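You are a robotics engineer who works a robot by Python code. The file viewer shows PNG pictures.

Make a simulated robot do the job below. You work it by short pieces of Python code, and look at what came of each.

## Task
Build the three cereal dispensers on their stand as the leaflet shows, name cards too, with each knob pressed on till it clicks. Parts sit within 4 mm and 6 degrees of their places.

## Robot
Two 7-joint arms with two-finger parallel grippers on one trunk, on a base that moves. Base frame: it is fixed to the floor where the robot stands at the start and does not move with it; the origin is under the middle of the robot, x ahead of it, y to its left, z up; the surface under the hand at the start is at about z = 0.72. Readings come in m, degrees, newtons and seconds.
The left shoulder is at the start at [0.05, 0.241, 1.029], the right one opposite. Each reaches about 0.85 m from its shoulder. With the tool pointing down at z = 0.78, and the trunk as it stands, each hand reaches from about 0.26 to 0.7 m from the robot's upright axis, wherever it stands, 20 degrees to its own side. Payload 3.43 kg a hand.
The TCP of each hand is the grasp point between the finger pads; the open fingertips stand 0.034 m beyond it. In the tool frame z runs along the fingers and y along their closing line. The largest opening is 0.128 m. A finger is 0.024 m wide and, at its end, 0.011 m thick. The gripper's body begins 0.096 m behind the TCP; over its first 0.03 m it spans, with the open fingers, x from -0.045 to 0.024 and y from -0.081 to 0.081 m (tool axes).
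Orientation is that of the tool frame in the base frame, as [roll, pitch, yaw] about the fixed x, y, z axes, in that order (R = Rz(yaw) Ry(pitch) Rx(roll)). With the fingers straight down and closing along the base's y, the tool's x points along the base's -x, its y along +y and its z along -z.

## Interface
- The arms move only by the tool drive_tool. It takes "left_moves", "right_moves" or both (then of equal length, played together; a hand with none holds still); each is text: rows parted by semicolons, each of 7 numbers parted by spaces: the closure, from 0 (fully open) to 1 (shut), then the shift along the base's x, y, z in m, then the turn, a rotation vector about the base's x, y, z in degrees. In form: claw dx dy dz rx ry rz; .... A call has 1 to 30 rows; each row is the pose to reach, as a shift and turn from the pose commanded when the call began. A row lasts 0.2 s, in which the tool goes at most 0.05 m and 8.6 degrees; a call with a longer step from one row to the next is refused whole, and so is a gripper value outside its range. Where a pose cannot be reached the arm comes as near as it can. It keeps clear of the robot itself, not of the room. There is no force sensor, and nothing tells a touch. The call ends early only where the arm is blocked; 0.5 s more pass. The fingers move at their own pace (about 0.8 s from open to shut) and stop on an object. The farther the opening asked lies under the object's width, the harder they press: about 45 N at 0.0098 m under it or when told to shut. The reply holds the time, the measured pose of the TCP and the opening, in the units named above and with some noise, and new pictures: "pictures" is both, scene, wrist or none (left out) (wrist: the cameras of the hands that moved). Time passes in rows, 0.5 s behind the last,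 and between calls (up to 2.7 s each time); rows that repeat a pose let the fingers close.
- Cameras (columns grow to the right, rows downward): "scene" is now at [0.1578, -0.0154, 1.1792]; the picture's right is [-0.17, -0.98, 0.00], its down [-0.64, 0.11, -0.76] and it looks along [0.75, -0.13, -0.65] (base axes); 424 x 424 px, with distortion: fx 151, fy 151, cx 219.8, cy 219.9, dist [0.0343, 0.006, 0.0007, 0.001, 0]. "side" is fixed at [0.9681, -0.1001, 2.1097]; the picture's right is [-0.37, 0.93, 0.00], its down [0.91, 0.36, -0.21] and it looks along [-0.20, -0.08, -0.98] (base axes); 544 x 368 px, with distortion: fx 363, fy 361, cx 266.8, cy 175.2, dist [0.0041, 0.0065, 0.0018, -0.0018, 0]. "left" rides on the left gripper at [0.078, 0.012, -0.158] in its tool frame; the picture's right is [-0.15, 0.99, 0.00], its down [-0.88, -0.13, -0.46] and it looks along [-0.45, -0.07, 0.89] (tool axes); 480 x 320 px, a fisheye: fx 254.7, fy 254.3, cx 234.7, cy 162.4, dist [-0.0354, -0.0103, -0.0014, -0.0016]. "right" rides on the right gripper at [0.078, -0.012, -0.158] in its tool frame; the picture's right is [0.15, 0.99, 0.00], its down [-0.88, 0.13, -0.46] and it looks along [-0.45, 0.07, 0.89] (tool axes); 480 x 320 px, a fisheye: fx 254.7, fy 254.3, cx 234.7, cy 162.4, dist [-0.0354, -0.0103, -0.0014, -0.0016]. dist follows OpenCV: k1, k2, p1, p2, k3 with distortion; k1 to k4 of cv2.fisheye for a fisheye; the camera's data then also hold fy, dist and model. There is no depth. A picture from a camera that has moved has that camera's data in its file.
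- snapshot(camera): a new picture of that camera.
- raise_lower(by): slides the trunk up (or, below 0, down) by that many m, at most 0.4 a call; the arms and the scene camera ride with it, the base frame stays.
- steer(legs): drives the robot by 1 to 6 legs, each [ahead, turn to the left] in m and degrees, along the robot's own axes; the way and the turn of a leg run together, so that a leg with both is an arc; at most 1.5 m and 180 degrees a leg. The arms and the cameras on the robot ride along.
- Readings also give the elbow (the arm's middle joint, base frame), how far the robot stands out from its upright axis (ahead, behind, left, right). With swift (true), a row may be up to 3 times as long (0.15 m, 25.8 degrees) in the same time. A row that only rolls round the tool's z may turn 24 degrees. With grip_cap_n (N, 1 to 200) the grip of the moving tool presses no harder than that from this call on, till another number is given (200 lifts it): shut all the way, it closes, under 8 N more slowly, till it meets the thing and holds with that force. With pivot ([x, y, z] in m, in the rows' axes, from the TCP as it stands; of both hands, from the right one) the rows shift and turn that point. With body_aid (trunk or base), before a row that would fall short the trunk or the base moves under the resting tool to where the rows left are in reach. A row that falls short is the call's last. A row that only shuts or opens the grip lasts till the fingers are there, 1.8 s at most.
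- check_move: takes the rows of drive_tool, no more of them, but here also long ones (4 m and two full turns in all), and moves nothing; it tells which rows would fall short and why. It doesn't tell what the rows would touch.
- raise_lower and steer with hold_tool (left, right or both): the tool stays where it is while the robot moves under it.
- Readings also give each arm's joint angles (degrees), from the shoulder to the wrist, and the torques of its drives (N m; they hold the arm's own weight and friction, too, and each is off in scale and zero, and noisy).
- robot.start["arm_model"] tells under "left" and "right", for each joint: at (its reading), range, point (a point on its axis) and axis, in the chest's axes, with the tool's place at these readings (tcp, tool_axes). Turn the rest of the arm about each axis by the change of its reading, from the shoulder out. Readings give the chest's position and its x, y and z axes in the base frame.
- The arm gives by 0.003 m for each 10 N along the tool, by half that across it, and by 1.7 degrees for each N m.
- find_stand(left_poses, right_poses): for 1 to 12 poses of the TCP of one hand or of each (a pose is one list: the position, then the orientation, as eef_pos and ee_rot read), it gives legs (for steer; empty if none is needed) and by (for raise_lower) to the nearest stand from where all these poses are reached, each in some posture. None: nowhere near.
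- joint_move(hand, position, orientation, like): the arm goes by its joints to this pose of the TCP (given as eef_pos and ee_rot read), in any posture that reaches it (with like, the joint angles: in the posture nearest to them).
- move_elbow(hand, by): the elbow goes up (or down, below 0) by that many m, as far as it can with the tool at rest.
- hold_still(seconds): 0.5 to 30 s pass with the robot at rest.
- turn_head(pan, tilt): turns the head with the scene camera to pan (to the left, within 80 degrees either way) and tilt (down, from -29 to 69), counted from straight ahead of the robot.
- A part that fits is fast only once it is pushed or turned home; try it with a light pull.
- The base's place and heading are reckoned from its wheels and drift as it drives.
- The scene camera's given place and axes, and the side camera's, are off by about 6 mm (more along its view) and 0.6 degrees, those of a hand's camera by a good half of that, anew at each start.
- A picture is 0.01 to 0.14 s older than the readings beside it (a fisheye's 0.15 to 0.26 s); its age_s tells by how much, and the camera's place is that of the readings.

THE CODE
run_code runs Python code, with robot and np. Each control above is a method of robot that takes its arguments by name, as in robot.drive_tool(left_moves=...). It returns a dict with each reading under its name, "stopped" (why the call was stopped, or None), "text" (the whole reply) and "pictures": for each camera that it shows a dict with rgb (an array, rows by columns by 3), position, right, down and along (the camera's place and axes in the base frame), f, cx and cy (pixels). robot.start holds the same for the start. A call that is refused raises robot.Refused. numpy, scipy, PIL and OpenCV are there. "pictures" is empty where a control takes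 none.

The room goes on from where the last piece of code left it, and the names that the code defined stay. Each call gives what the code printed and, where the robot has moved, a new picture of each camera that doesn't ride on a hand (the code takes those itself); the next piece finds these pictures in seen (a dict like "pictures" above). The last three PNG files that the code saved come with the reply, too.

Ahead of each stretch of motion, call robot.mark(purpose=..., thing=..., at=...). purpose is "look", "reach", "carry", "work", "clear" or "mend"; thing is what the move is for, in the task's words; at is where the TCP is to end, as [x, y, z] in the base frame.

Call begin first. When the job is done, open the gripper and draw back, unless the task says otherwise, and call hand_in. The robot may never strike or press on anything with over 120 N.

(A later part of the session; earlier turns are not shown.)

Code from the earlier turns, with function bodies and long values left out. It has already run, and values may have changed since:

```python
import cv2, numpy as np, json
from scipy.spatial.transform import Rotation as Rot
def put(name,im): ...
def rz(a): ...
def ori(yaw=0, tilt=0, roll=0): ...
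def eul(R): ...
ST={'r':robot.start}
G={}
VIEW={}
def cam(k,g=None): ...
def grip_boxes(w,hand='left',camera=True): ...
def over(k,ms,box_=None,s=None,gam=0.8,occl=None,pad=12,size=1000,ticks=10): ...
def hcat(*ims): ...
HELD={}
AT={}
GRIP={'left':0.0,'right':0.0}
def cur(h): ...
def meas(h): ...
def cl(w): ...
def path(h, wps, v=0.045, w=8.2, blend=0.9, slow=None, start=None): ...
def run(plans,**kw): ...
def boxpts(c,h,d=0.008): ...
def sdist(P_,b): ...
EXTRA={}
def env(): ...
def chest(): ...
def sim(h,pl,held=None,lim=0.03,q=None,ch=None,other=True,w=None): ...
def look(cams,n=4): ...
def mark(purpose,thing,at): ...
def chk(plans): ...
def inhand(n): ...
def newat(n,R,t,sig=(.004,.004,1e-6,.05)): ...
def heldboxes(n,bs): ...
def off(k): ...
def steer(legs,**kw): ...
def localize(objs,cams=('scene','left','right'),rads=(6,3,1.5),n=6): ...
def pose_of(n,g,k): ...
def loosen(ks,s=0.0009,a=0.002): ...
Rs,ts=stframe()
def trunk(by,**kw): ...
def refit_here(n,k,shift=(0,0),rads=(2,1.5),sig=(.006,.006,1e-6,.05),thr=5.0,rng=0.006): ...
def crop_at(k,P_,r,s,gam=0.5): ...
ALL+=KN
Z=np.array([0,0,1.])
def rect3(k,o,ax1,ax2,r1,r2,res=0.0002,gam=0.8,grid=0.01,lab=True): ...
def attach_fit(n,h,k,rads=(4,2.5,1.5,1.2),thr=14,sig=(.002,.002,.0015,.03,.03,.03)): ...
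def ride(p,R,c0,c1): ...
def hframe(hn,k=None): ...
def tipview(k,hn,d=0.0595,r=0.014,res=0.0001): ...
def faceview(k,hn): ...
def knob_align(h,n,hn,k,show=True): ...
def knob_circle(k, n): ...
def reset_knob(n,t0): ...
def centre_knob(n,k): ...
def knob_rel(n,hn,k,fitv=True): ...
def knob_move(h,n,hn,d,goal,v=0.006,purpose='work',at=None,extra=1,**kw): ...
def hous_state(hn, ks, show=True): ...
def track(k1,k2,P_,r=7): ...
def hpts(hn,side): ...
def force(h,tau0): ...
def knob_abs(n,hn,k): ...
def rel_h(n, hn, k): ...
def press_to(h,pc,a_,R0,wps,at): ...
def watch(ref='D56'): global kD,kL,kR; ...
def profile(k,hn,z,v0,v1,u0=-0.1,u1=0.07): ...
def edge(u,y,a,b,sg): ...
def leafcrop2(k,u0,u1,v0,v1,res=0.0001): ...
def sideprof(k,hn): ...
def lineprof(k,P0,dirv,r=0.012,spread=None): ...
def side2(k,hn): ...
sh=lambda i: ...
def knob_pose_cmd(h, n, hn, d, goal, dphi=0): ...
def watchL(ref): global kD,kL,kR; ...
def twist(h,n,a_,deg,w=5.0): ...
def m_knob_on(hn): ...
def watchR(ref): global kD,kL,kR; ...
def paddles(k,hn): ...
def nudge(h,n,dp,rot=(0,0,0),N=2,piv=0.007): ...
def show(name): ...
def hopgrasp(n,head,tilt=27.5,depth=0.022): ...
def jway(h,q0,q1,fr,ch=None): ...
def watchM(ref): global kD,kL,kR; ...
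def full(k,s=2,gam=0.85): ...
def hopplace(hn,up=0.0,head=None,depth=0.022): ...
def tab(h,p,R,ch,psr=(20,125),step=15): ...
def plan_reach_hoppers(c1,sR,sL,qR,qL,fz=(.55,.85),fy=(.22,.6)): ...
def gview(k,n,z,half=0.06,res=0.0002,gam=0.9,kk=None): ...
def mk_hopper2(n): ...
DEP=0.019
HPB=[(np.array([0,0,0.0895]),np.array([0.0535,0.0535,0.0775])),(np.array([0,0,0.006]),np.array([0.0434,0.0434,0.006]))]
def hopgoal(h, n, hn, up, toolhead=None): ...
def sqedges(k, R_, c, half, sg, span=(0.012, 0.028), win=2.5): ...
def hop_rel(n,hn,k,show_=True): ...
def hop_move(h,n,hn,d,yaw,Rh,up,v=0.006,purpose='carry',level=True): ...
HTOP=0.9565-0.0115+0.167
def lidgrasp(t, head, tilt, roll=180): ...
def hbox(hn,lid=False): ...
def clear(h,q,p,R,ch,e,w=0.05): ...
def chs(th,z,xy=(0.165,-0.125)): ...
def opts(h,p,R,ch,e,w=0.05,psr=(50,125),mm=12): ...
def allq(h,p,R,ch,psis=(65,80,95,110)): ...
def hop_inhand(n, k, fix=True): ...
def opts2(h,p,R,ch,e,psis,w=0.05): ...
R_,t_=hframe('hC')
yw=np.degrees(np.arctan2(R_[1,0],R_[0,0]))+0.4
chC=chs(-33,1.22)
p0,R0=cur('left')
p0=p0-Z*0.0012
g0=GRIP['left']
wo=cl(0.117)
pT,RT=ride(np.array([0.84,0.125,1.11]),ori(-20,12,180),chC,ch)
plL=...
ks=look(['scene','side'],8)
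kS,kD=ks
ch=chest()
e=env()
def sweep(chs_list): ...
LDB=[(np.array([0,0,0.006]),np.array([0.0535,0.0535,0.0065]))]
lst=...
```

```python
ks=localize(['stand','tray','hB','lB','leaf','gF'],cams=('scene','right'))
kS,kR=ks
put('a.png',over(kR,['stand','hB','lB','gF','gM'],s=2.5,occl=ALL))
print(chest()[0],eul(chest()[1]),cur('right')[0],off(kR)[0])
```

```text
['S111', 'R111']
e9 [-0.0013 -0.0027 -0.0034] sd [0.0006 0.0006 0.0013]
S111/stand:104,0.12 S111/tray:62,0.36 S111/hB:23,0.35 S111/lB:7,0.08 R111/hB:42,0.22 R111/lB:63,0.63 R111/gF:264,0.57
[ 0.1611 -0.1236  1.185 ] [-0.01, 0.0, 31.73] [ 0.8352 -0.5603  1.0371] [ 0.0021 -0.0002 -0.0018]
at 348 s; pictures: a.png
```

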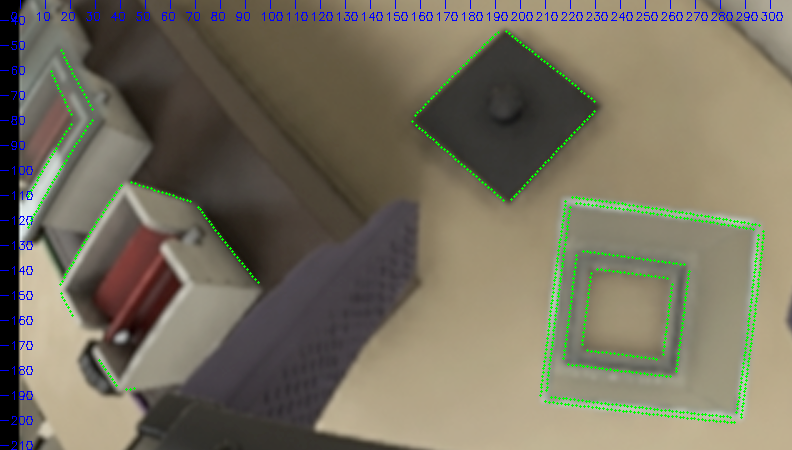

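```python
pn=refit_here('gF',kR,rads=(1.5,1.2),rng=0.003); pn=refit_here('lB',kR,rads=(2,1.2),rng=0.004)
ch=chest(); q0=np.array(ST['r']['right_joint angles']); tB=pose_of('lB',G,None)[1]
def seqR(z,hd=60,tl=40):
    c=(np.r_[ch[0][:2],z],ch[1]); s=(cur('right')[0]+Z*(z-ch[0][2]),cur('right')[1]); print('--- z',z)
    pF,RF=hopgrasp('gF',35,depth=DEP); pp,Rp=hopplace('hB',0.0255,88,DEP); EXTRA.pop('H3',None)
    pl=path('right',[(pF+Z*0.075,RF,None),(pF,RF,None,0.022)],start=s); q=sim('right',pl,q=q0,ch=c,other=False,lim=0.0)
    pl=path('right',[(pF+Z*0.05,RF,None),(np.array([0.80,-0.55,1.07]),ori(55,27.5,180),None),(np.array([0.715,-0.47,1.14]),Rp,None),(pp,Rp,None),(pp-Z*0.0255,Rp,None)],start=(pF,RF)); q=sim('right',pl,q=q,ch=c,other=False,lim=0.0)
    EXTRA['H3']=hbox('hB'); p1=pp-Z*0.0255; pg,Rg=lidgrasp(tB,hd,tl); sv=AT['gF']; newat('gF',np.eye(3),np.array([3,3,0.7]))
    pl=path('right',[(p1+[0,-0.03,0.045],Rp,None),(p1+[0,-0.11,0.07],Rp,None),(np.array([0.80,-0.52,1.10]),ori(72,35,180),None),(np.array([0.89,-0.46,0.93]),Rg,None),(pg+Z*0.05,Rg,None),(pg,Rg,None)],start=(p1,Rp)); q=sim('right',pl,q=q,ch=c,other=False,lim=0.06,w=0.126)
    R_,t_=hframe('hB'); pt,Rt=lidgrasp(np.array([t_[0],t_[1],HTOP+0.012]),hd-3,tl)
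    pl=path('right',[(pg+Z*0.05,Rg,None),(np.array([0.88,-0.45,1.0]),Rg,None),(np.array([0.83,-0.44,1.16]),Rg,None),(pt+[0.03,-0.02,0.015],Rt,None),(pt,Rt,None)],start=(pg,Rg)); q=sim('right',pl,q=q,ch=c,other=False,lim=0.06,w=0.024)
    EXTRA.pop('H3'); AT['gF']=sv
for z in(1.185,1.15,1.12): seqR(z)
```

```text
coarse [-0.      0.0012]
at50_gF [ 0.8566 -0.5836  0.      0.6383] sd [0.0001 0.0001 0.     0.0031]
R111/gF:264,0.35
coarse [ 0.0014 -0.0016]
at51_lB [ 0.9117 -0.4062  0.      0.0086] sd [0.0003 0.0003 0.     0.0073]
R111/lB:63,0.10
--- z 1.185
right n 9 ikerr 0.0000@0 margin 48 j4@8 qend [69, 92, -98, 50, -44, 54, -63] el [0.5, -0.56, 1.18] | 
   max step [2, 2, 6, 4, 6, 5, 6] min [69, 92, -98, 50, -76, 54, -63] max [83, 103, -73, 68, -44, 78, -37]
right n 15 ikerr 0.0000@9 margin 9 j6@9 qend [70, 111, -55, 104, -56, 89, -57] el [0.41, -0.6, 1.23] | 
   max step [2, 3, 7, 9, 6, 8, 5] min [69, 92, -98, 50, -68, 54, -68] max [77, 111, -50, 104, -44, 106, -56]
right n 17 ikerr 0.0000@16 margin 10 j6@3 qend [42, 64, -65, 27, -36, 60, -95] el [0.56, -0.48, 1.08] | finger-lB 4@16, finger-H3 7@2, arm-H3 14@16, finger-table 17@16, finger-stand 29@14, body-stand 32@15
   max step [3, 6, 6, 8, 4, 8, 5] min [42, 64, -66, 27, -57, 58, -95] max [70, 112, -44, 104, -36, 105, -57]
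right n 16 ikerr 0.0000@0 margin 19 j2@15 qend [74, 128, -51, 112, -48, 76, -33] el [0.32, -0.61, 1.25] | finger-lB -3@0, arm-H3 22@0, finger-table 26@0, finger-H3 28@15, body-stand 32@1, body-H3 55@7
   max step [3, 8, 5, 10, 5, 5, 5] min [42, 64, -65, 27, -61, 57, -95] max [74, 128, -41, 112, -36, 86, -33]
--- z 1.15
right n 8 ikerr 0.0000@0 margin 48 j6@3 qend [73, 95, -93, 53, -53, 58, -58] el [0.49, -0.57, 1.15] | 
   max step [2, 2, 4, 5, 4, 4, 5] min [73, 95, -93, 53, -76, 58, -58] max [83, 103, -73, 68, -53, 78, -37]
right n 15 ikerr 0.0000@9 margin 0 j6@9 qend [69, 109, -47, 101, -55, 96, -54] el [0.42, -0.6, 1.19] | 
   max step [3, 2, 7, 9, 5, 9, 5] min [69, 95, -93, 53, -75, 58, -64] max [80, 109, -41, 101, -53, 115, -53]
right n 17 ikerr 0.0000@6 margin 4 j6@3 qend [36, 70, -52, 38, -46, 59, -86] el [0.55, -0.5, 1.06] | finger-lB 4@16, finger-H3 7@2, finger-table 17@16, finger-stand 29@14, body-stand 32@15, arm-H3 38@16
   max step [5, 5, 8, 8, 5, 9, 6] min [36, 70, -52, 38, -60, 59, -86] max [69, 110, -26, 101, -46, 111, -54]
right n 16 ikerr 0.0000@9 margin 21 j6@9 qend [70, 126, -43, 108, -47, 81, -31] el [0.33, -0.6, 1.22] | finger-lB -3@0, finger-table 26@0, finger-H3 28@15, body-stand 32@1, arm-H3 42@0, body-H3 55@7
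   max step [5, 9, 8, 10, 8, 6, 5] min [36, 70, -52, 38, -68, 59, -86] max [70, 126, -23, 108, -46, 94, -31]
--- z 1.12
right n 7 ikerr 0.0000@0 margin 46 j6@3 qend [75, 96, -88, 55, -59, 63, -55] el [0.48, -0.57, 1.12] | 
   max step [2, 2, 4, 5, 4, 4, 5] min [75, 96, -88, 55, -76, 63, -55] max [83, 103, -73, 68, -59, 78, -37]
right n 15 ikerr 0.0000@7 margin 0 j6@7 qend [51, 113, -32, 98, -48, 94, -57] el [0.42, -0.59, 1.2] | 
   max step [24, 5, 18, 9, 11, 9, 5] min [47, 96, -88, 55, -82, 63, -66] max [83, 113, -18, 98, -48, 115, -51]
right n 17 ikerr 0.0000@4 margin 7 j6@3 qend [23, 69, -21, 44, -66, 65, -78] el [0.54, -0.51, 1.02] | finger-lB 4@16, finger-H3 7@2, finger-table 17@16, finger-stand 29@14, body-stand 32@15, arm-H3 46@16
   max step [8, 6, 4, 8, 6, 7, 6] min [17, 69, -32, 44, -66, 65, -78] max [51, 117, -16, 98, -45, 108, -57]
right n 16 ikerr 0.0000@5 margin 19 j2@15 qend [62, 128, -35, 104, -42, 82, -32] el [0.33, -0.6, 1.22] | finger-lB -3@0, finger-table 26@0, finger-H3 28@15, body-stand 32@1, arm-H3 49@0, body-H3 55@7
   max step [13, 5, 9, 10, 3, 4, 6] min [17, 69, -35, 44, -66, 65, -78] max [62, 128, -9, 104, -42, 87, -32]
at 348 s; pictures: none, as the robot has not moved
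```

```python
p,R=hopgrasp('gF',35,depth=DEP); dp,dR=off(kR); pg=p+dp*[1,1,0.5]; Rg=dR@R; print(np.degrees(Rot.from_matrix(dR).as_rotvec()).round(2))
Rg=ori(np.degrees(np.arctan2(Rg[1,2],Rg[0,2])),27.5,180)
pl=path('right',[(pg+Z*0.085,Rg,0.0,0.04),(pg,Rg,None,0.022)],blend=0.7); sim('right',pl,lim=0.03)
pl.append((pg,Rg,1.0))
if chk({'right':pl}):
    mark('reach','glass hopper',pg); r=run({'right':pl},grip_cap_n=25)
    kR=look(['right'],8)[0]
    attach_fit('gF','right',kR,rads=(3,2,1.3,1.0),thr=6,sig=(.002,.002,.001,.005,.005,.005))
    Ri,ti=inhand('gF'); print(ti.round(4),(cur('right')[1]@Ri)[:,2].round(4),'rim centre in tool',(ti+Ri[:,2]*0.167).round(4))
    put('a.png',over(kR,['gF'],s=3.5,occl=ALL))
```

```text
[ 0.   -0.11  0.21]
right n 9 ikerr 0.0000@0 margin 47 j4@8 qend [68, 92, -97, 49, -44, 54, -64] el [0.5, -0.56, 1.18] | finger-gF 9@8
   max step [2, 2, 5, 5, 5, 4, 6] min [68, 92, -98, 49, -76, 54, -64] max [83, 103, -73, 68, -44, 78, -37]
check: every row is in reach
right rows 10 at [ 0.8578 -0.582   0.8682] err mm [-0.9  1.8  0.1] deg [-0.2  0.1 -0.1] w 0.1061 q [70, 92, -99, 51, -45, 53, -63] el [0.5, -0.56, 1.18] t 352.0
["right joints allow a turn about the tool's z of: [230.0, -110.0]"]
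['R112']
in55_gF [ 0.0006 -0.0008 -0.0007  0.0068  0.004  -0.0024] sd [0.0002 0.0002 0.0002 0.0018 0.0014 0.0016]
R112/gF:268,0.26
[-0.0674 -0.0008  0.1303] [-0.0002 -0.0064  1.    ] rim centre in tool [ 0.0091  0.0001 -0.0181]
at 352 s; pictures: scene, side, a.png
```

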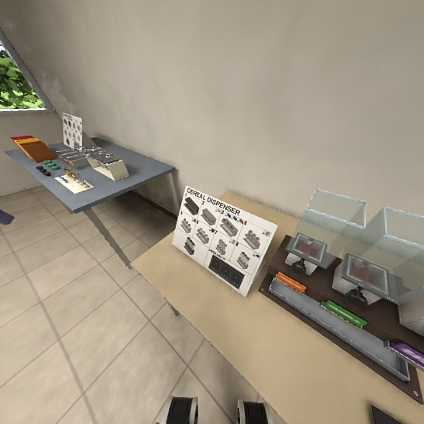

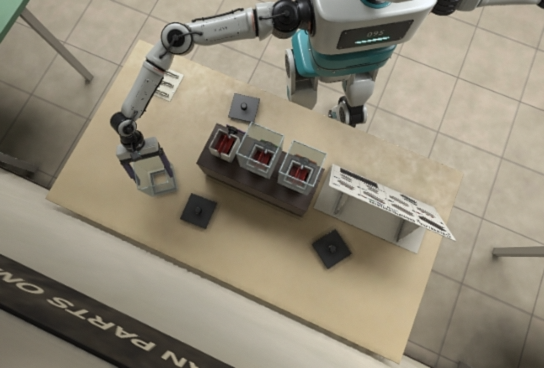

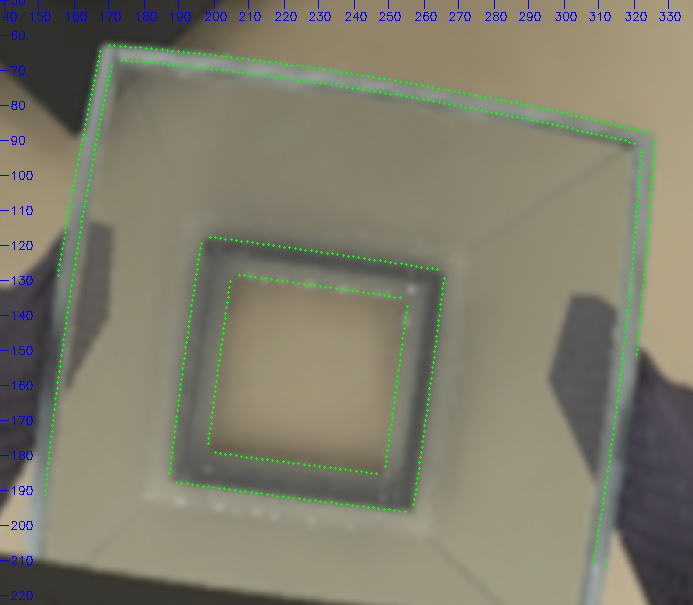

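```python
pp,Rp,_=hopgoal('right','gF','hB',0.014,toolhead=88); p0,R0=cur('right'); print(pp,eul(Rp))
def slerpR(Ra,Rb,f): return Rot.from_rotvec(Rot.from_matrix(Rb@Ra.T).as_rotvec()*f).as_matrix()@Ra
plR=path('right',[(p0+Z*0.03,R0,None,0.018),(np.array([0.755,-0.565,1.02]),slerpR(R0,Rp,0.45),None,0.04),(np.array([0.69,-0.495,1.135]),slerpR(R0,Rp,0.85),None,0.04),(pp+[0,-0.035,0.018],Rp,None,0.03),(pp,Rp,None,0.015)]); plR.append(plR[-1])
sim('right',plR,held=heldboxes('gF',HPB),w=0.106,lim=0.05); chk({'right':plR})
```

```text
[ 0.6823 -0.3711  1.1172] [179.68, -27.27, 87.65]
right n 19 ikerr 0.0000@10 margin 16 j6@10 qend [59, 113, -45, 102, -51, 89, -58] el [0.41, -0.6, 1.25] | held-table 4@0, held-hB 14@17, held-w3 26@17, held-gM 27@17, held-kB 37@17, held-stand 40@6, held-lB 49@0
   max step [2, 5, 6, 5, 4, 6, 2] min [59, 92, -99, 50, -59, 53, -69] max [74, 116, -45, 102, -45, 99, -58]
check: every row is in reach
at 352 s; pictures: scene, side
```

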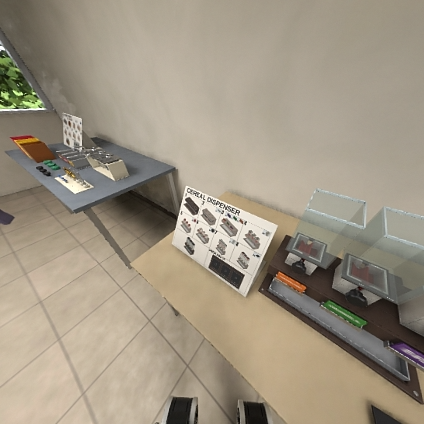

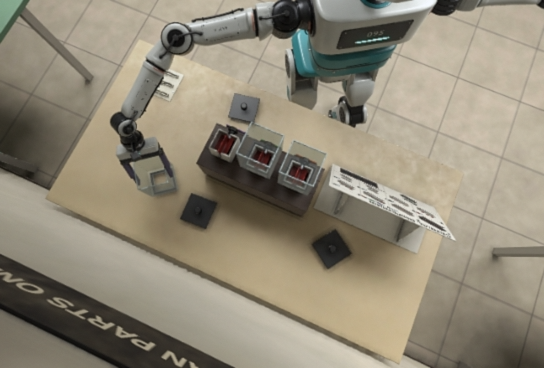

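```python
mark('carry','glass hopper',pp); r=run({'right':plR})
ks=look(['right','side'],8); kR,kD=ks; loosen([kR])
d,yaw,hc,Rh=hop_rel('gF','hB',kR)
put('b.png',hcat(crop_at(kD,hframe('hB')[1]+Z*0.09,45,7,0.8),over(kR,['gF','gM'],s=2.5,occl=ALL)))
```

```text
right rows 19 at [ 0.6822 -0.3688  1.1165] err mm [-0.   2.3 -0.7] deg [-0.1  0.3 -0.2] w 0.1061 q [78, 108, -55, 103, -58, 96, -52] el [0.43, -0.59, 1.21] t 355.9
["right joints allow a turn about the tool's z of: [270.0, -120.0]"]
['R113', 'D113']
housing outer [-0.25  0.55 -0.75 38.19] inner [-0.4   0.85 -0.61 33.44] collar(in hand resid) [ 0.32 -0.18 -0.07 43.08]
hopper foot rel housing rim mm [-1.7  0.8 14.4] yaw 0.48 axis [ 0.0065 -0.0009  1.    ]
at 356 s; pictures: scene, side, a.png, b.png
```

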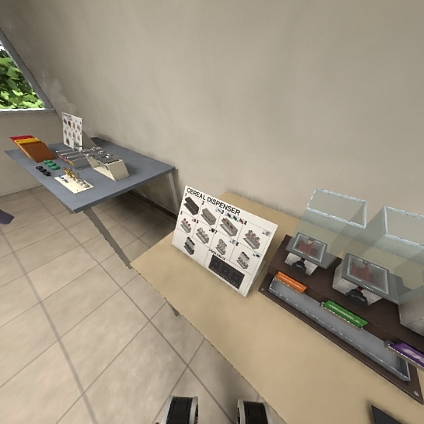

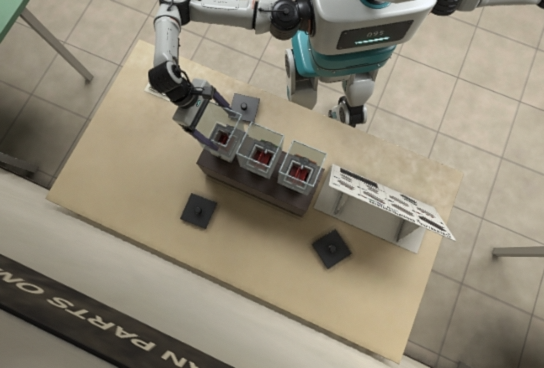

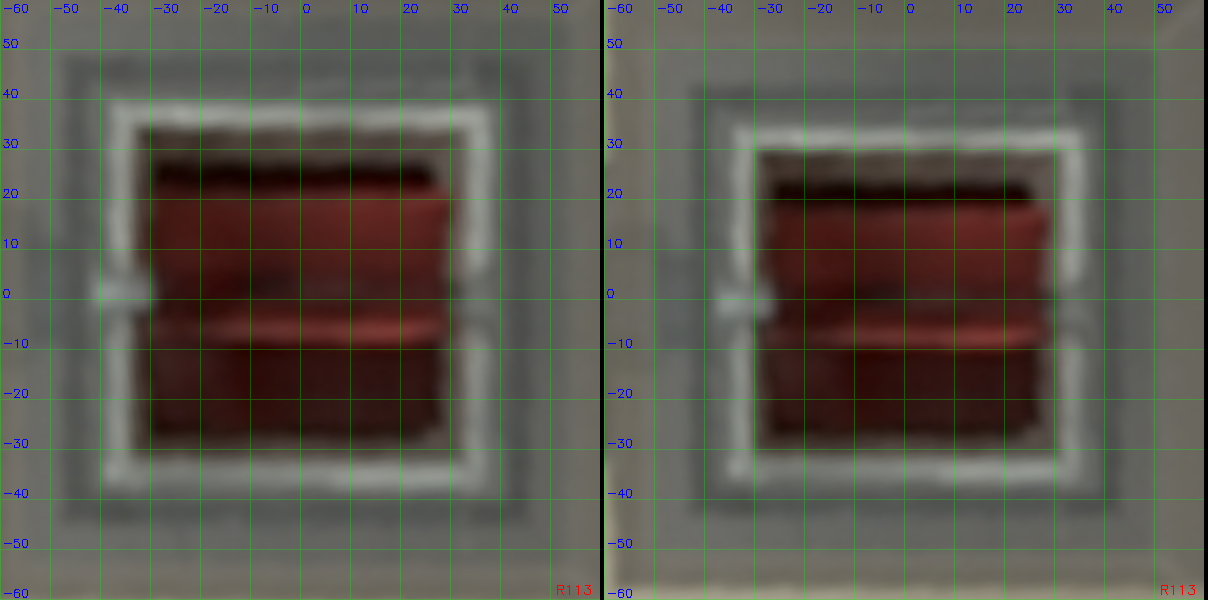

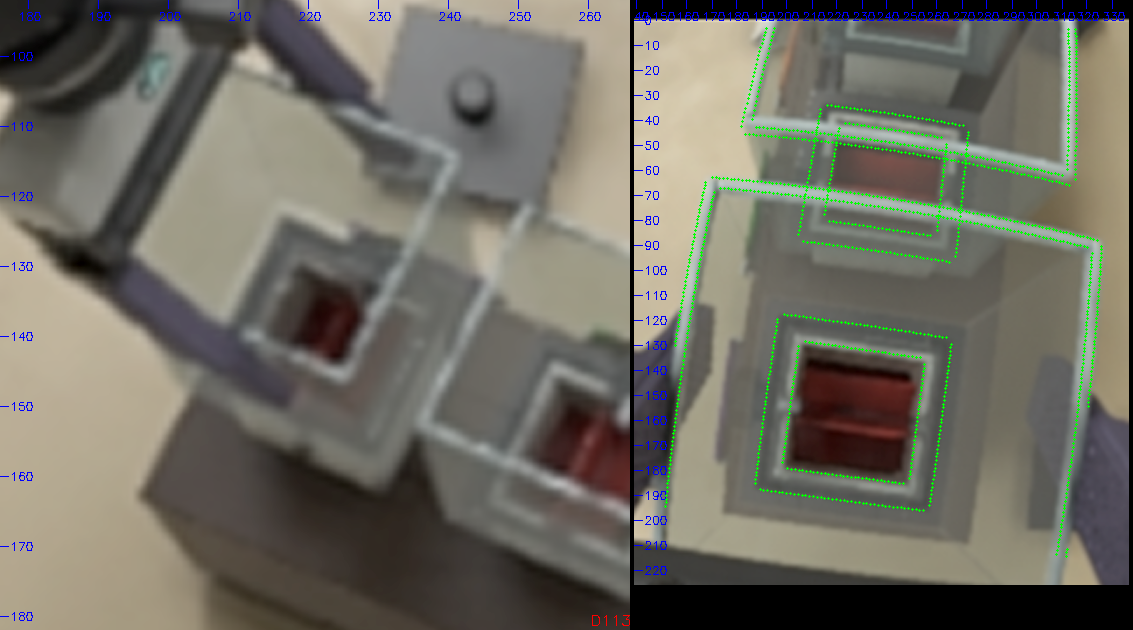

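```python
r=hop_move('right','gF','hB',d+[0.00025,-0.00015,0],yaw,Rh,0.004)
ks=look(['right'],8); kR=ks[0]
d,yaw,hc,Rh=hop_rel('gF','hB',kR)
```

```text
right rows 5 at [ 0.6819 -0.3703  1.1059] err mm [-0.8  1.4 -1. ] deg [ 0.1 -0.1 -0.2] w 0.1061 q [78, 109, -57, 104, -58, 93, -53] el [0.42, -0.6, 1.21] t 357.1
["right joints allow a turn about the tool's z of: [270.0, -120.0]"]
['R114']
housing outer [-1.72 -3.   -0.82 38.66] inner [-0.32 -2.22 -0.36 32.85] collar(in hand resid) [ 0.43 -0.05 -0.25 42.99]
hopper foot rel housing rim mm [0.5 0.2 3.4] yaw -0.09 axis [-0.0081 -0.0005  1.    ]
at 357 s; pictures: scene, side, a.png
```

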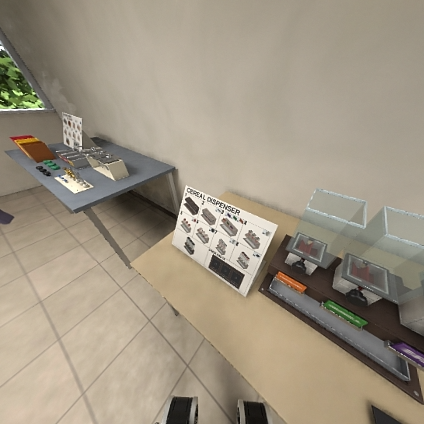

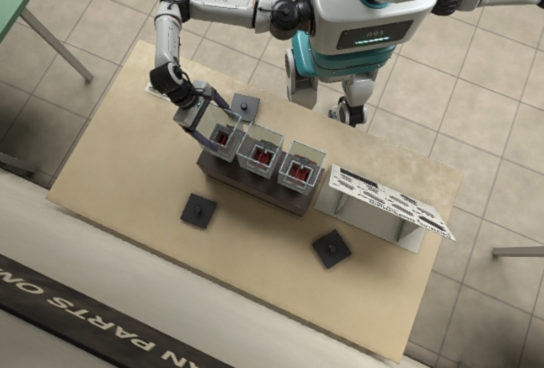

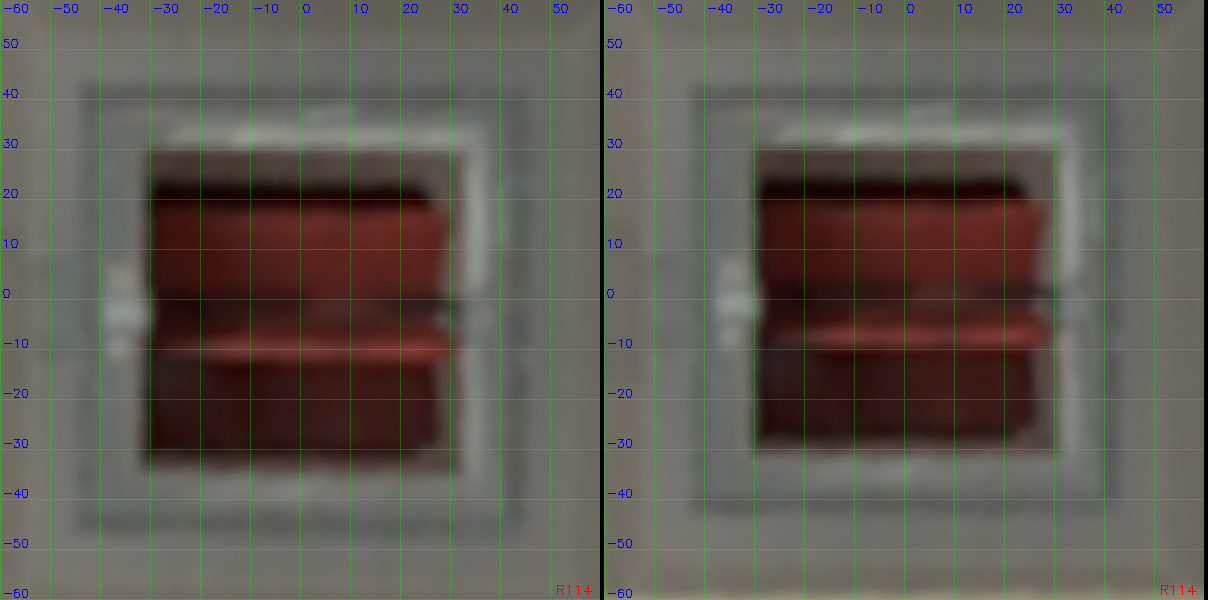

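```python
tau0=np.array(ST['r']['right_joint torques']); pb=meas('right')[0]
R_,t_=hframe('hB'); p0,R0=cur('right'); p1=p0+R_@np.array([-0.0006,-0.0003,-0.0165])
pl=path('right',[(np.r_[p1[:2],p0[2]-0.002],R0,None,0.003),(p1,R0,None,0.005)],blend=0.5); pl.append(pl[-1]); mark('carry','glass hopper',p1); r=run({'right':pl})
print('went down',((meas('right')[0]-pb)*1000).round(1),'F',force('right',tau0))
ks=look(['right','side'],8); kR,kD=ks
put('a.png',hcat(crop_at(kD,hframe('hB')[1]+Z*0.09,45,6,0.8),over(kR,['gF'],s=3.5,occl=ALL)))
```

```text
right rows 7 at [ 0.6808 -0.3715  1.0917] err mm [-1.3  0.4  1.3] deg [ 0.1  0.1 -0.1] w 0.1061 q [77, 111, -60, 105, -58, 90, -55] el [0.41, -0.6, 1.22] t 358.6
["right joints allow a turn about the tool's z of: [270.0, -120.0]"]
went down [ -1.1  -1.2 -14.2] F [-1.2 -0.  -4.1]
['R115', 'D115']
at 359 s; pictures: scene, side, a.png
```

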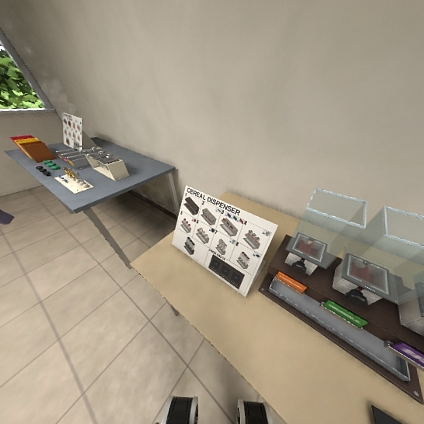

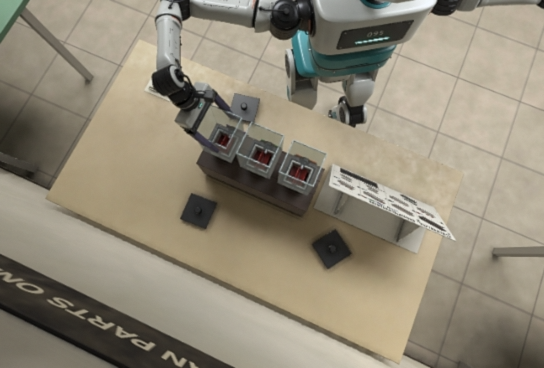

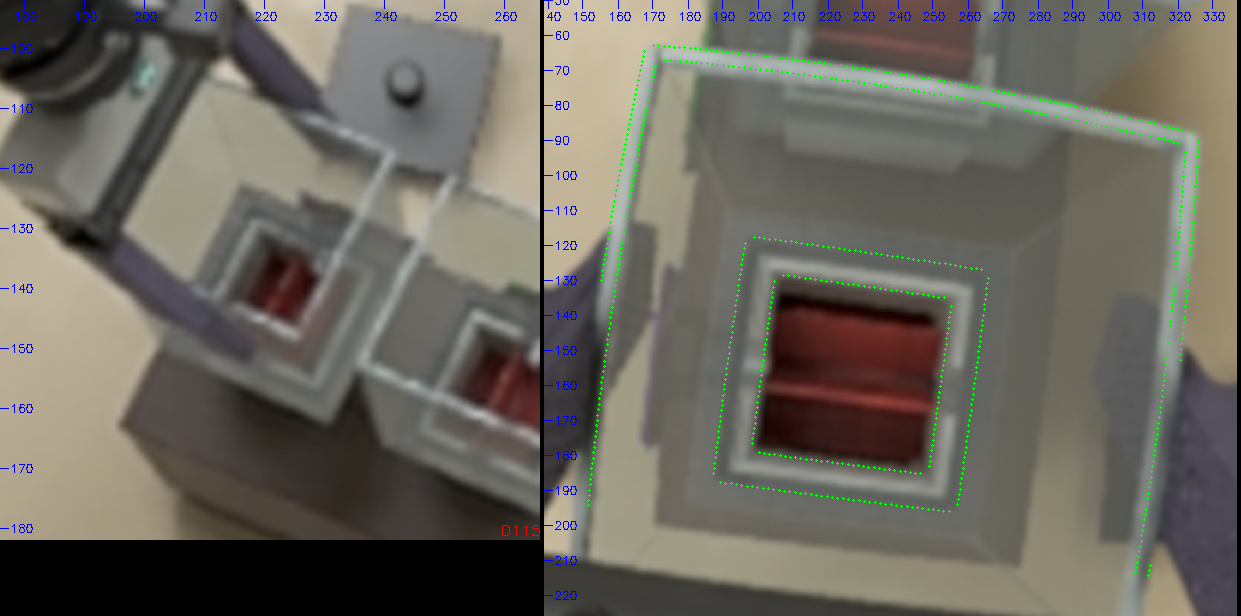

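```python
R_,t_=hframe('hB'); Rh,th=pose_of('gF',G,kR); yw=np.degrees(np.arctan2(R_[1,0],R_[0,0]))-0.5
newat('gF',rz(yw),np.array([t_[0],t_[1],0.9565-0.0115]),sig=(.002,.002,.002,.03)); kR_gF=kR
tB=pose_of('lB',G,None)[1]; pg,Rg=lidgrasp(tB,61,40); DZ=0.045
p0,R0=cur('right'); g0=GRIP['right']; wo=cl(0.126); GRIP['right']=wo; vv=-Rs[:,1]
plR=[(p0,R0,wo)]+path('right',[(p0+vv*0.04+Z*0.015,R0,None,0.025),(p0+vv*0.125+Z*0.02,R0,None,0.04),(np.array([0.775,-0.525,1.055]),slerpR(R0,Rg,0.5),cl(0.07)),(np.array([0.865,-0.47,0.95]),Rg,cl(0.05)),(pg+Z*(0.05+DZ),Rg,None,0.035)],blend=0.7); GRIP['right']=g0
q=sim('right',plR,lim=0.07); chk({'right':plR})
c=(chest()[0]-Z*DZ,chest()[1]); pl2=path('right',[(pg,Rg,cl(0.05),0.02)],start=(pg+Z*0.05,Rg)); sim('right',pl2,q=q,ch=c,other=False,lim=0.07,w=0.05);
```

```text
right n 16 ikerr 0.0000@5 margin 17 j6@5 qend [59, 79, -82, 47, -36, 58, -83] el [0.55, -0.52, 1.15] | finger-gF 9@3, body-gF 52@0, arm-gF 55@15, finger-gM 55@0, body-stand 55@15
   max step [2, 5, 5, 8, 4, 7, 7] min [59, 79, -82, 47, -58, 58, -83] max [77, 116, -57, 105, -36, 98, -55]
check: every row is in reach
right n 6 ikerr 0.0000@5 margin 36 j4@5 qend [51, 73, -79, 38, -30, 57, -91] el [0.56, -0.5, 1.07] | finger-lB 4@5, finger-table 17@5, body-stand 34@1, arm-gF 38@5, finger-stand 66@5
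   max step [2, 2, 1, 3, 2, 0, 2] min [51, 73, -82, 38, -36, 57, -91] max [59, 79, -79, 47, -30, 58, -83]
at 359 s; pictures: scene, side
```

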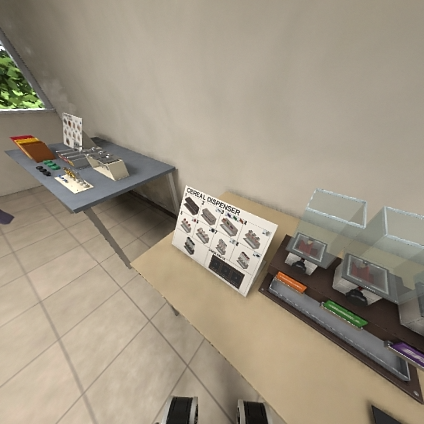

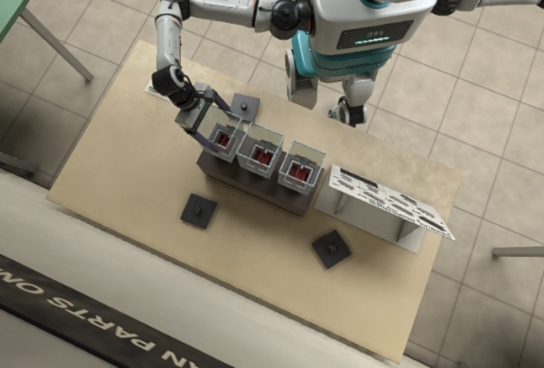

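```python
GRIP['right']=wo
pl=[(p0,R0,wo)]+path('right',[(p0+vv*0.04+Z*0.015,R0,None,0.025),(p0+vv*0.125+Z*0.02,R0,None,0.04)],blend=0.6); GRIP['right']=g0; pl.append(pl[-1])
mark('clear','glass hopper',pl[-1][0]); r=run({'right':pl})
ks=look(['right','side','scene'],8); kR,kD,kS=ks; loosen([kR])
put('a.png',full(kR,2.5)); put('b.png',over(kD,['gF','gM','gL'],s=7,occl=ALL))
```

```text
right rows 8 at [ 0.6769 -0.4951  1.1105] err mm [-0.6  1.8  0.1] deg [ 0.2  0.1 -0. ] w 0.1262 q [79, 115, -60, 86, -58, 103, -74] el [0.39, -0.6, 1.22] t 361.0
["right joints allow a turn about the tool's z of: [290.0, -100.0]"]
['R116', 'D116', 'S116']
at 361 s; pictures: scene, side, a.png, b.png
```

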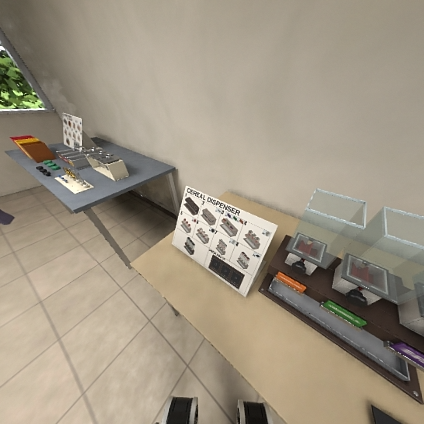

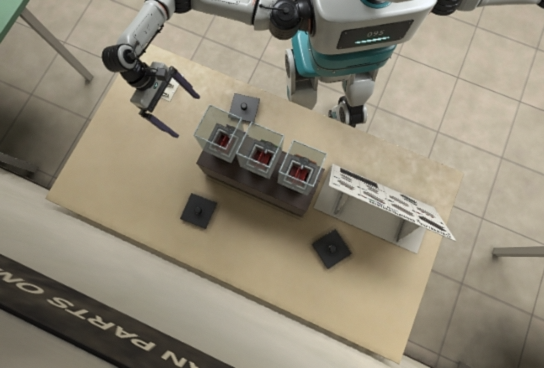

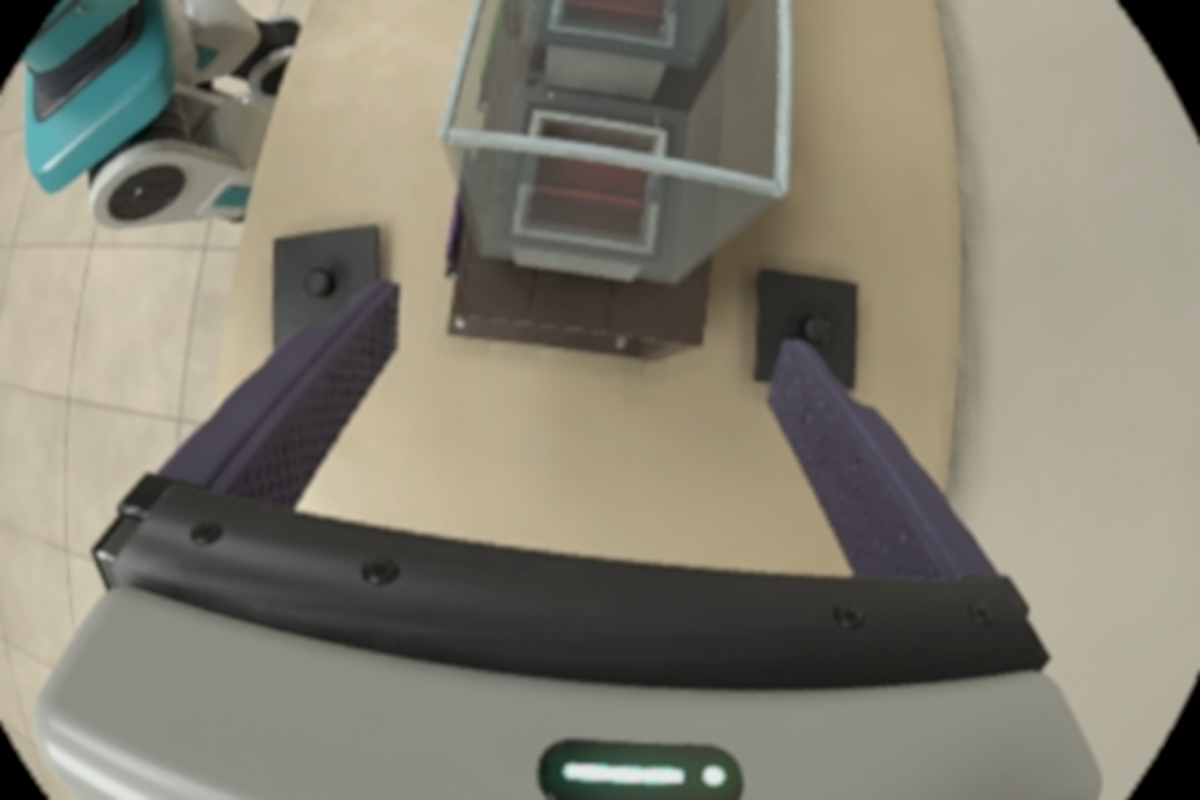

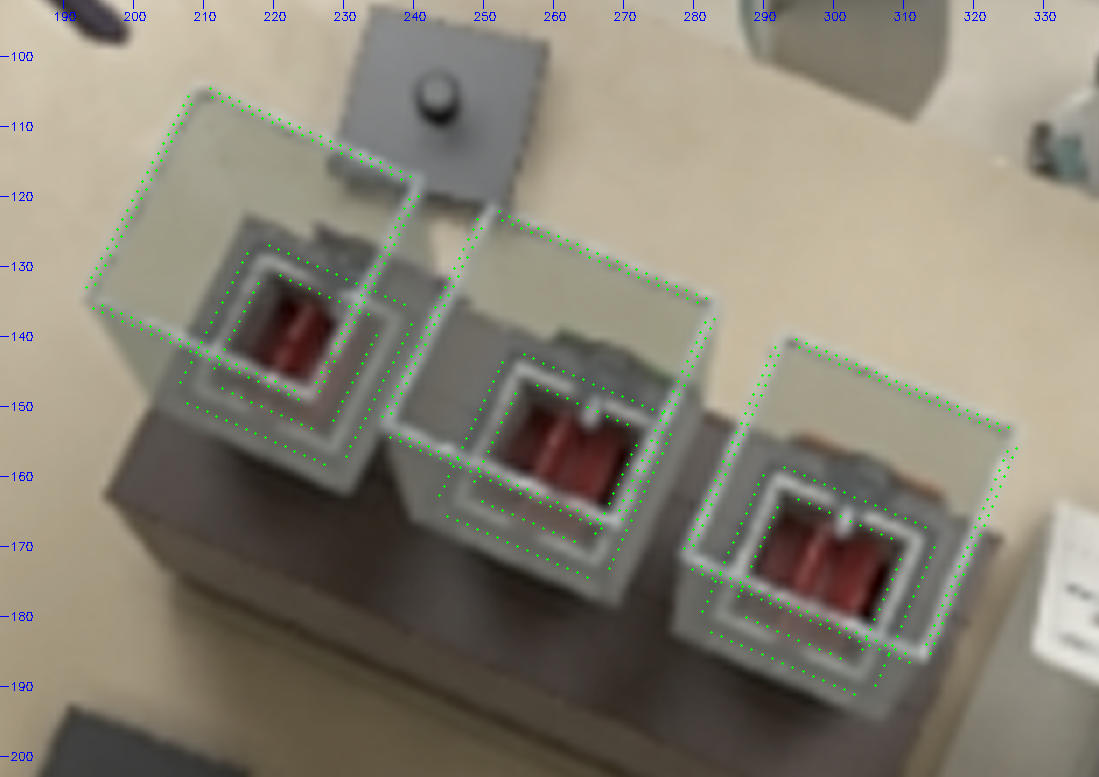

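```python
p0,R0=cur('right')
plR=path('right',[(np.array([0.775,-0.525,1.05]),slerpR(R0,Rg,0.5),cl(0.07)),(np.array([0.865,-0.47,0.95]),Rg,cl(0.05)),(pg+Z*(0.05+DZ),Rg,None,0.035)],blend=0.8)
q=sim('right',plR,lim=0.07)
if chk({'right':plR}):
    mark('reach','lid',pg+Z*0.05); r=run({'right':plR})
    q=np.array(r['right_joint angles']); c=(chest()[0]-Z*DZ,chest()[1]); print(clear('right',q,cur('right')[0]-Z*DZ,cur('right')[1],c,env()))
```

```text
right n 12 ikerr 0.0000@0 margin 26 j6@3 qend [62, 79, -86, 47, -34, 58, -84] el [0.55, -0.52, 1.15] | finger-gF 46@0, arm-gF 54@11, body-stand 55@11, body-gF 65@6
   max step [2, 4, 4, 7, 4, 7, 2] min [62, 79, -87, 47, -58, 58, -84] max [79, 115, -60, 86, -34, 103, -74]
check: every row is in reach
right rows 12 at [ 0.8994 -0.4227  0.8664] err mm [-2.9  0.6  0.1] deg [-0.1  0.   0.3] w 0.0605 q [64, 80, -89, 48, -33, 57, -84] el [0.55, -0.52, 1.15] t 363.9
["right joints allow a turn about the tool's z of: [260.0, -90.0]"]
(np.float64(0.03465266516526975), 'body-stand')
at 364 s; pictures: scene, side
```

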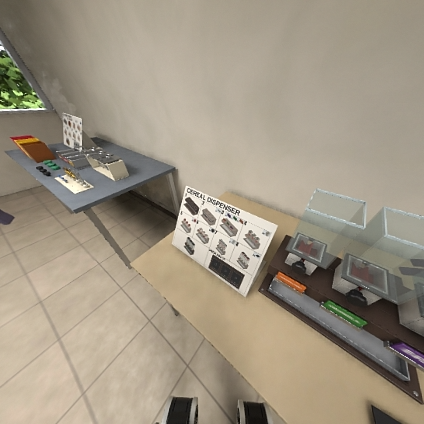

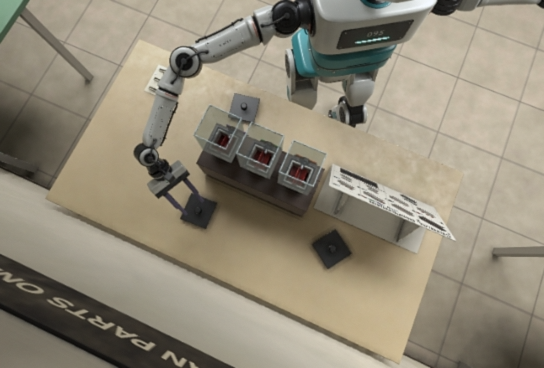

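```python
mark('reach','lid',pg+Z*0.05); trunk(-DZ)
kR=look(['right'],8)[0]
pn=refit_here('lB',kR,rads=(2,1.2),rng=0.006)
put('a.png',hcat(over(kR,['lB'],s=3.5,occl=ALL),crop_at(kR,pose_of('lB',G,None)[1]+Z*0.03,35,8,0.55)))
print(off(kR)[0],np.degrees(Rot.from_matrix(off(kR)[1]).as_rotvec()).round(2))
```

```text
left [0.227, 0.5974, 1.0287] [-179.9, -11.8, 45.1] w 0.0525 q [98.0, 82.9, -77.2, 83.4, -94.3, 99.2, 12.8] el [-0.0343, 0.3986, 1.1553]
right [0.9027, -0.4168, 0.8206] [180.0, -39.9, 61.4] w 0.0508 q [65.3, 79.5, -91.5, 47.8, -31.8, 56.7, -84.9] el [0.5475, -0.5206, 1.109]
base [0.1647, -0.1224, 31.7] chest [0.1625, -0.1217, 1.1412] t 364.8 head [2.0, 41.9]
['R117']
coarse [-0.003  -0.0054]
at57_lB [ 0.9091 -0.4116  0.      0.0123] sd [0.0006 0.0003 0.     0.0118]
R117/lB:24,0.06
[ 0.0008  0.0041 -0.0012] [0.04 0.01 0.08]
at 365 s; pictures: scene, side, a.png
```

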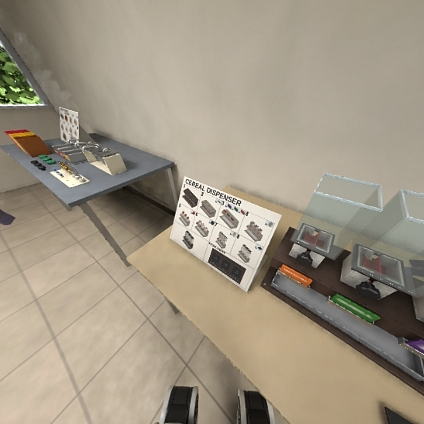

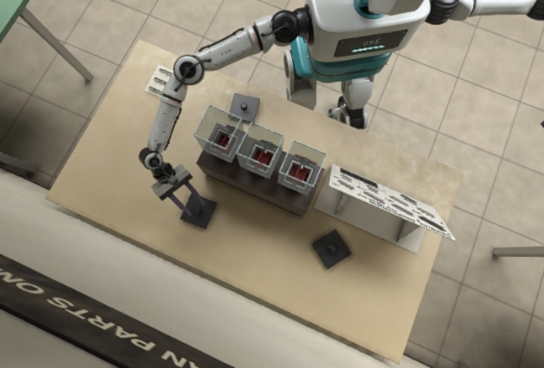

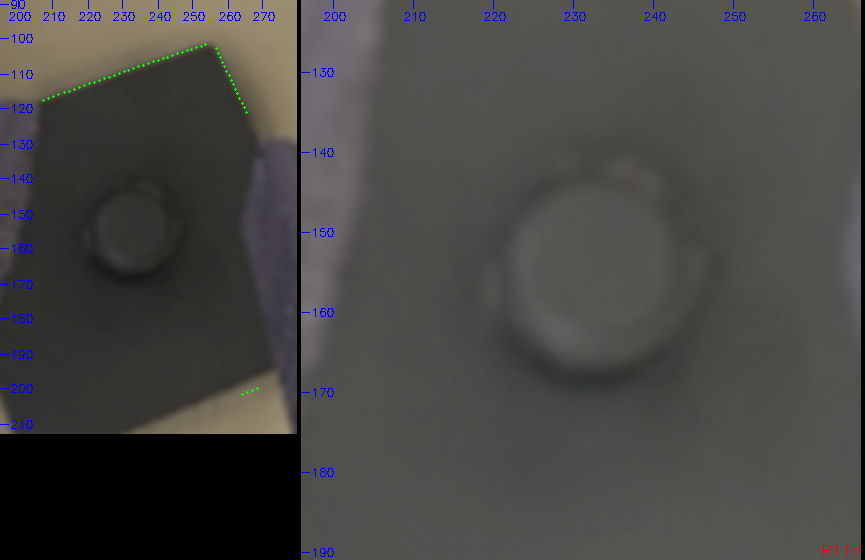

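```python
kR=look(['right'],8)[0]
pn=refit_here('lB',kR,rads=(2,1.2),rng=0.008)
put('a.png',hcat(over(kR,['lB'],s=3.5,occl=ALL),crop_at(kR,pose_of('lB',G,None)[1]+Z*0.03,90,3.2,0.6)))
print(off(kR)[0],np.degrees(Rot.from_matrix(off(kR)[1]).as_rotvec()).round(2),meas('right')[0],cur('right')[0])
```

```text
['R118']
coarse [-0.0002 -0.0002]
at58_lB [ 0.9091 -0.4117  0.      0.0133] sd [0.0006 0.0003 0.     0.0117]
R118/lB:24,0.06
[ 0.0008  0.0041 -0.0012] [0.04 0.01 0.08] [ 0.9008 -0.4206  0.8206] [ 0.9008 -0.4206  0.8206]
at 365 s; pictures: a.png
```

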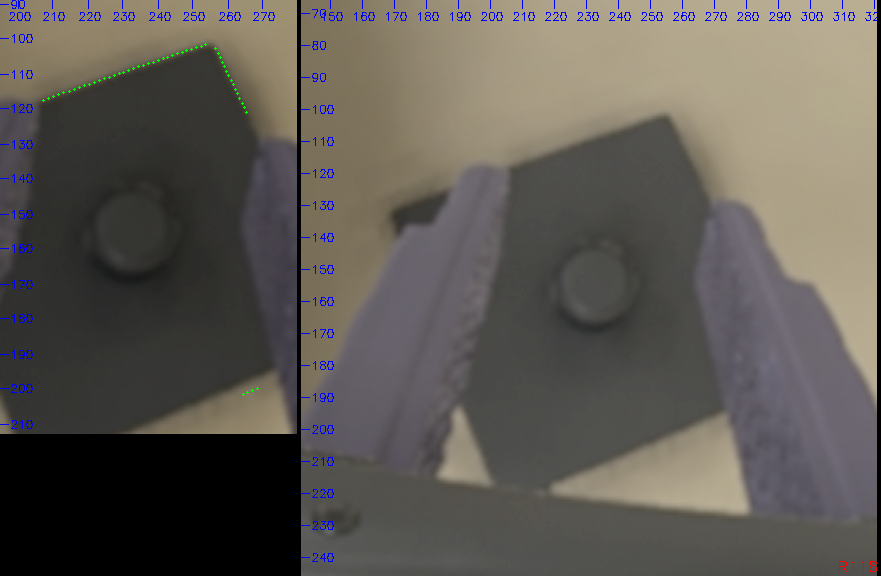

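```python
R_,t_=pose_of('lB',G,None)
put('a.png',hcat(*[rect3(k,t_+Z*0.0125,R_[:,0],R_[:,1],(-.07,.07),(-.07,.07),0.00033,gam=0.6) for k in(kR,'R111','R116')]))
print(G['lid'],cam(kR)['position'],VIEW[kR]['r']['right_eef_pos'],VIEW[kR]['r']['clock'],ST['r']['clock'])
s=robot.snapshot(camera='right'); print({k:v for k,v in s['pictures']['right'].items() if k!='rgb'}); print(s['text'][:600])
show('snap'); show('addview')
```

```text
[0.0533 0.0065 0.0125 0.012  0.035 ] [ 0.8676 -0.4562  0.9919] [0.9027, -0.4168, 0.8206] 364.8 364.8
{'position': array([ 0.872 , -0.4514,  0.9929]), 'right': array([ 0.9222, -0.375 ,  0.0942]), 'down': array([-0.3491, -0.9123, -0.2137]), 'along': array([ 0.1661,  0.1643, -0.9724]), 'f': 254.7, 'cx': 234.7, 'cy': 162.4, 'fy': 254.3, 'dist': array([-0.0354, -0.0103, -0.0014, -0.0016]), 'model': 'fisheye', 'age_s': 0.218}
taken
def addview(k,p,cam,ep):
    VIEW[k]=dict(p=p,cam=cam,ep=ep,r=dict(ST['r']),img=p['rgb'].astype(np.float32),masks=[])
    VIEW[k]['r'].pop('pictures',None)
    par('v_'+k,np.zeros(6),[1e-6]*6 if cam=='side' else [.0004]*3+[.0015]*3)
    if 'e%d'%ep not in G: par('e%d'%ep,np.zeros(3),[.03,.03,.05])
at 365 s; pictures: a.png
```

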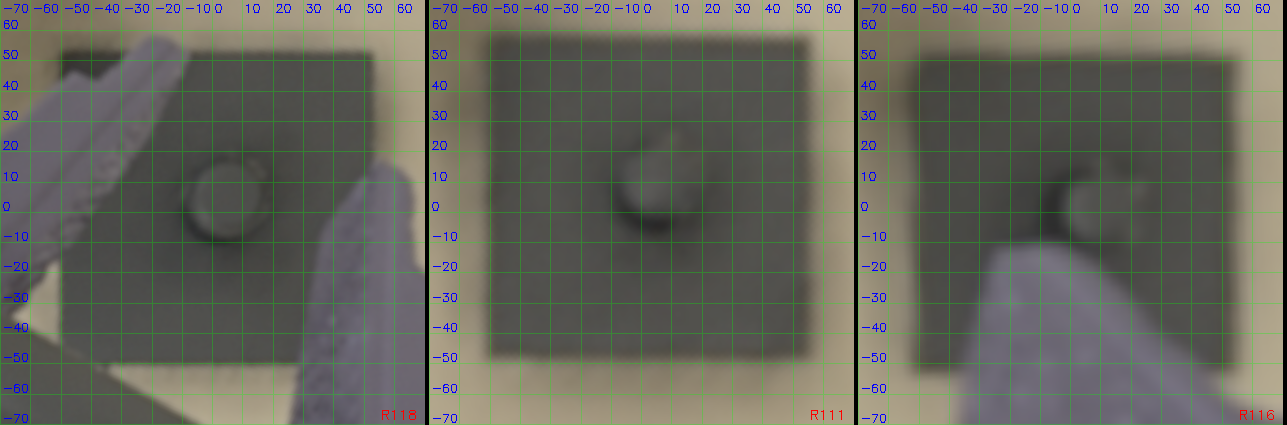

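```python
def lid_edges(k,R_,c,spots,half=0.0533,win=4,sg=1):
    o=[]
    for ax,s,t in spots:
        u,cc=lineprof(k,c+R_[:,ax]*s*half+R_[:,1-ax]*t,R_[:,ax]*s,0.008,R_[:,1-ax]*0.003); o.append(edge(u,cc.mean(1),-win,win,sg))
    A=np.array([[s*(ax==0),s*(ax==1),(-s*t if ax==0 else s*t)*1000,1] for ax,s,t in spots],float); x=np.linalg.lstsq(A,np.array(o),rcond=None)[0]
    return x,np.round(np.array(o)-A@x,1)
sp=[(0,1,0.045),(0,1,0.025),(0,-1,-0.025),(0,-1,-0.037),(1,1,0.045),(1,1,0.0),(1,-1,-0.02),(1,-1,0.015)]
for dz in(0,-0.005,-0.0075,-0.01):
    x,res=lid_edges(kR,R_,t_+Z*(0.0125+dz),sp); print(dz,x.round(2),np.degrees(x[2]).round(2),res)
```

```text
0 [ 1.5   1.36 -0.   -1.14] -0.08 [-0.2  0.3  0.   0.1  0.  -0.1 -0.1 -0. ]
-0.005 [ 2.25  2.24 -0.   -0.2 ] -0.06 [-0.1  0.1  0.   0.   0.  -0.  -0.   0. ]
-0.0075 [ 2.55  2.58 -0.    0.23] -0.04 [-0.  0.  0. -0.  0. -0. -0.  0.]
-0.01 [ 2.77  2.81 -0.    0.5 ] -0.06 [-0.  -0.  -0.1  0.   0.  -0.  -0.1  0.1]
at 365 s; pictures: none, as the robot has not moved
```

```python
tB2=t_+R_@np.array([0.0024,0.0024,0]); pn=newat('lB',R_,tB2,sig=(.002,.002,1e-6,.02))
dp=off(kR)[0]*[1,1,0]; pg,Rg=lidgrasp(tB2,61,40); pg=pg+dp
pl=path('right',[(pg,Rg,None,0.018)],blend=0.6); sim('right',pl,lim=0.06,w=0.05); pl.append((pg,Rg,1.0))
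if chk({'right':pl}):
    mark('reach','lid',pg); r=run({'right':pl},grip_cap_n=35)
    kR=look(['right'],8)[0]; print(clear('right',np.array(r['right_joint angles']),*cur('right'),chest(),{k:v for k,v in env().items() if k!='table'},0.024))
    R_,t_=pose_of('lB',G,None)
    put('a.png',hcat(rect3(kR,t_+Z*0.0125,R_[:,0],R_[:,1],(-.07,.07),(-.07,.07),0.00025,gam=0.6),crop_at(kR,t_+Z*0.02,100,3,0.6)))
```

```text
right n 5 ikerr 0.0000@4 margin 36 j4@4 qend [56, 73, -88, 38, -25, 57, -92] el [0.56, -0.5, 1.08] | finger-lB 4@4, finger-table 17@4, body-stand 32@0, arm-gF 34@4
   max step [3, 2, 1, 3, 2, 0, 3] min [56, 73, -92, 38, -32, 56, -92] max [65, 80, -88, 48, -25, 57, -85]
check: every row is in reach
right rows 6 at [ 0.9028 -0.4238  0.7728] err mm [-0.1 -1.6  1.5] deg [-0.   0.1 -0.3] w 0.025 q [57, 73, -90, 38, -24, 56, -93] el [0.57, -0.5, 1.08] t 367.7
["right joints allow a turn about the tool's z of: [270.0, -80.0]"]
['R119']
(np.float64(0.03399880195882115), 'body-stand')
at 368 s; pictures: scene, side, a.png
```

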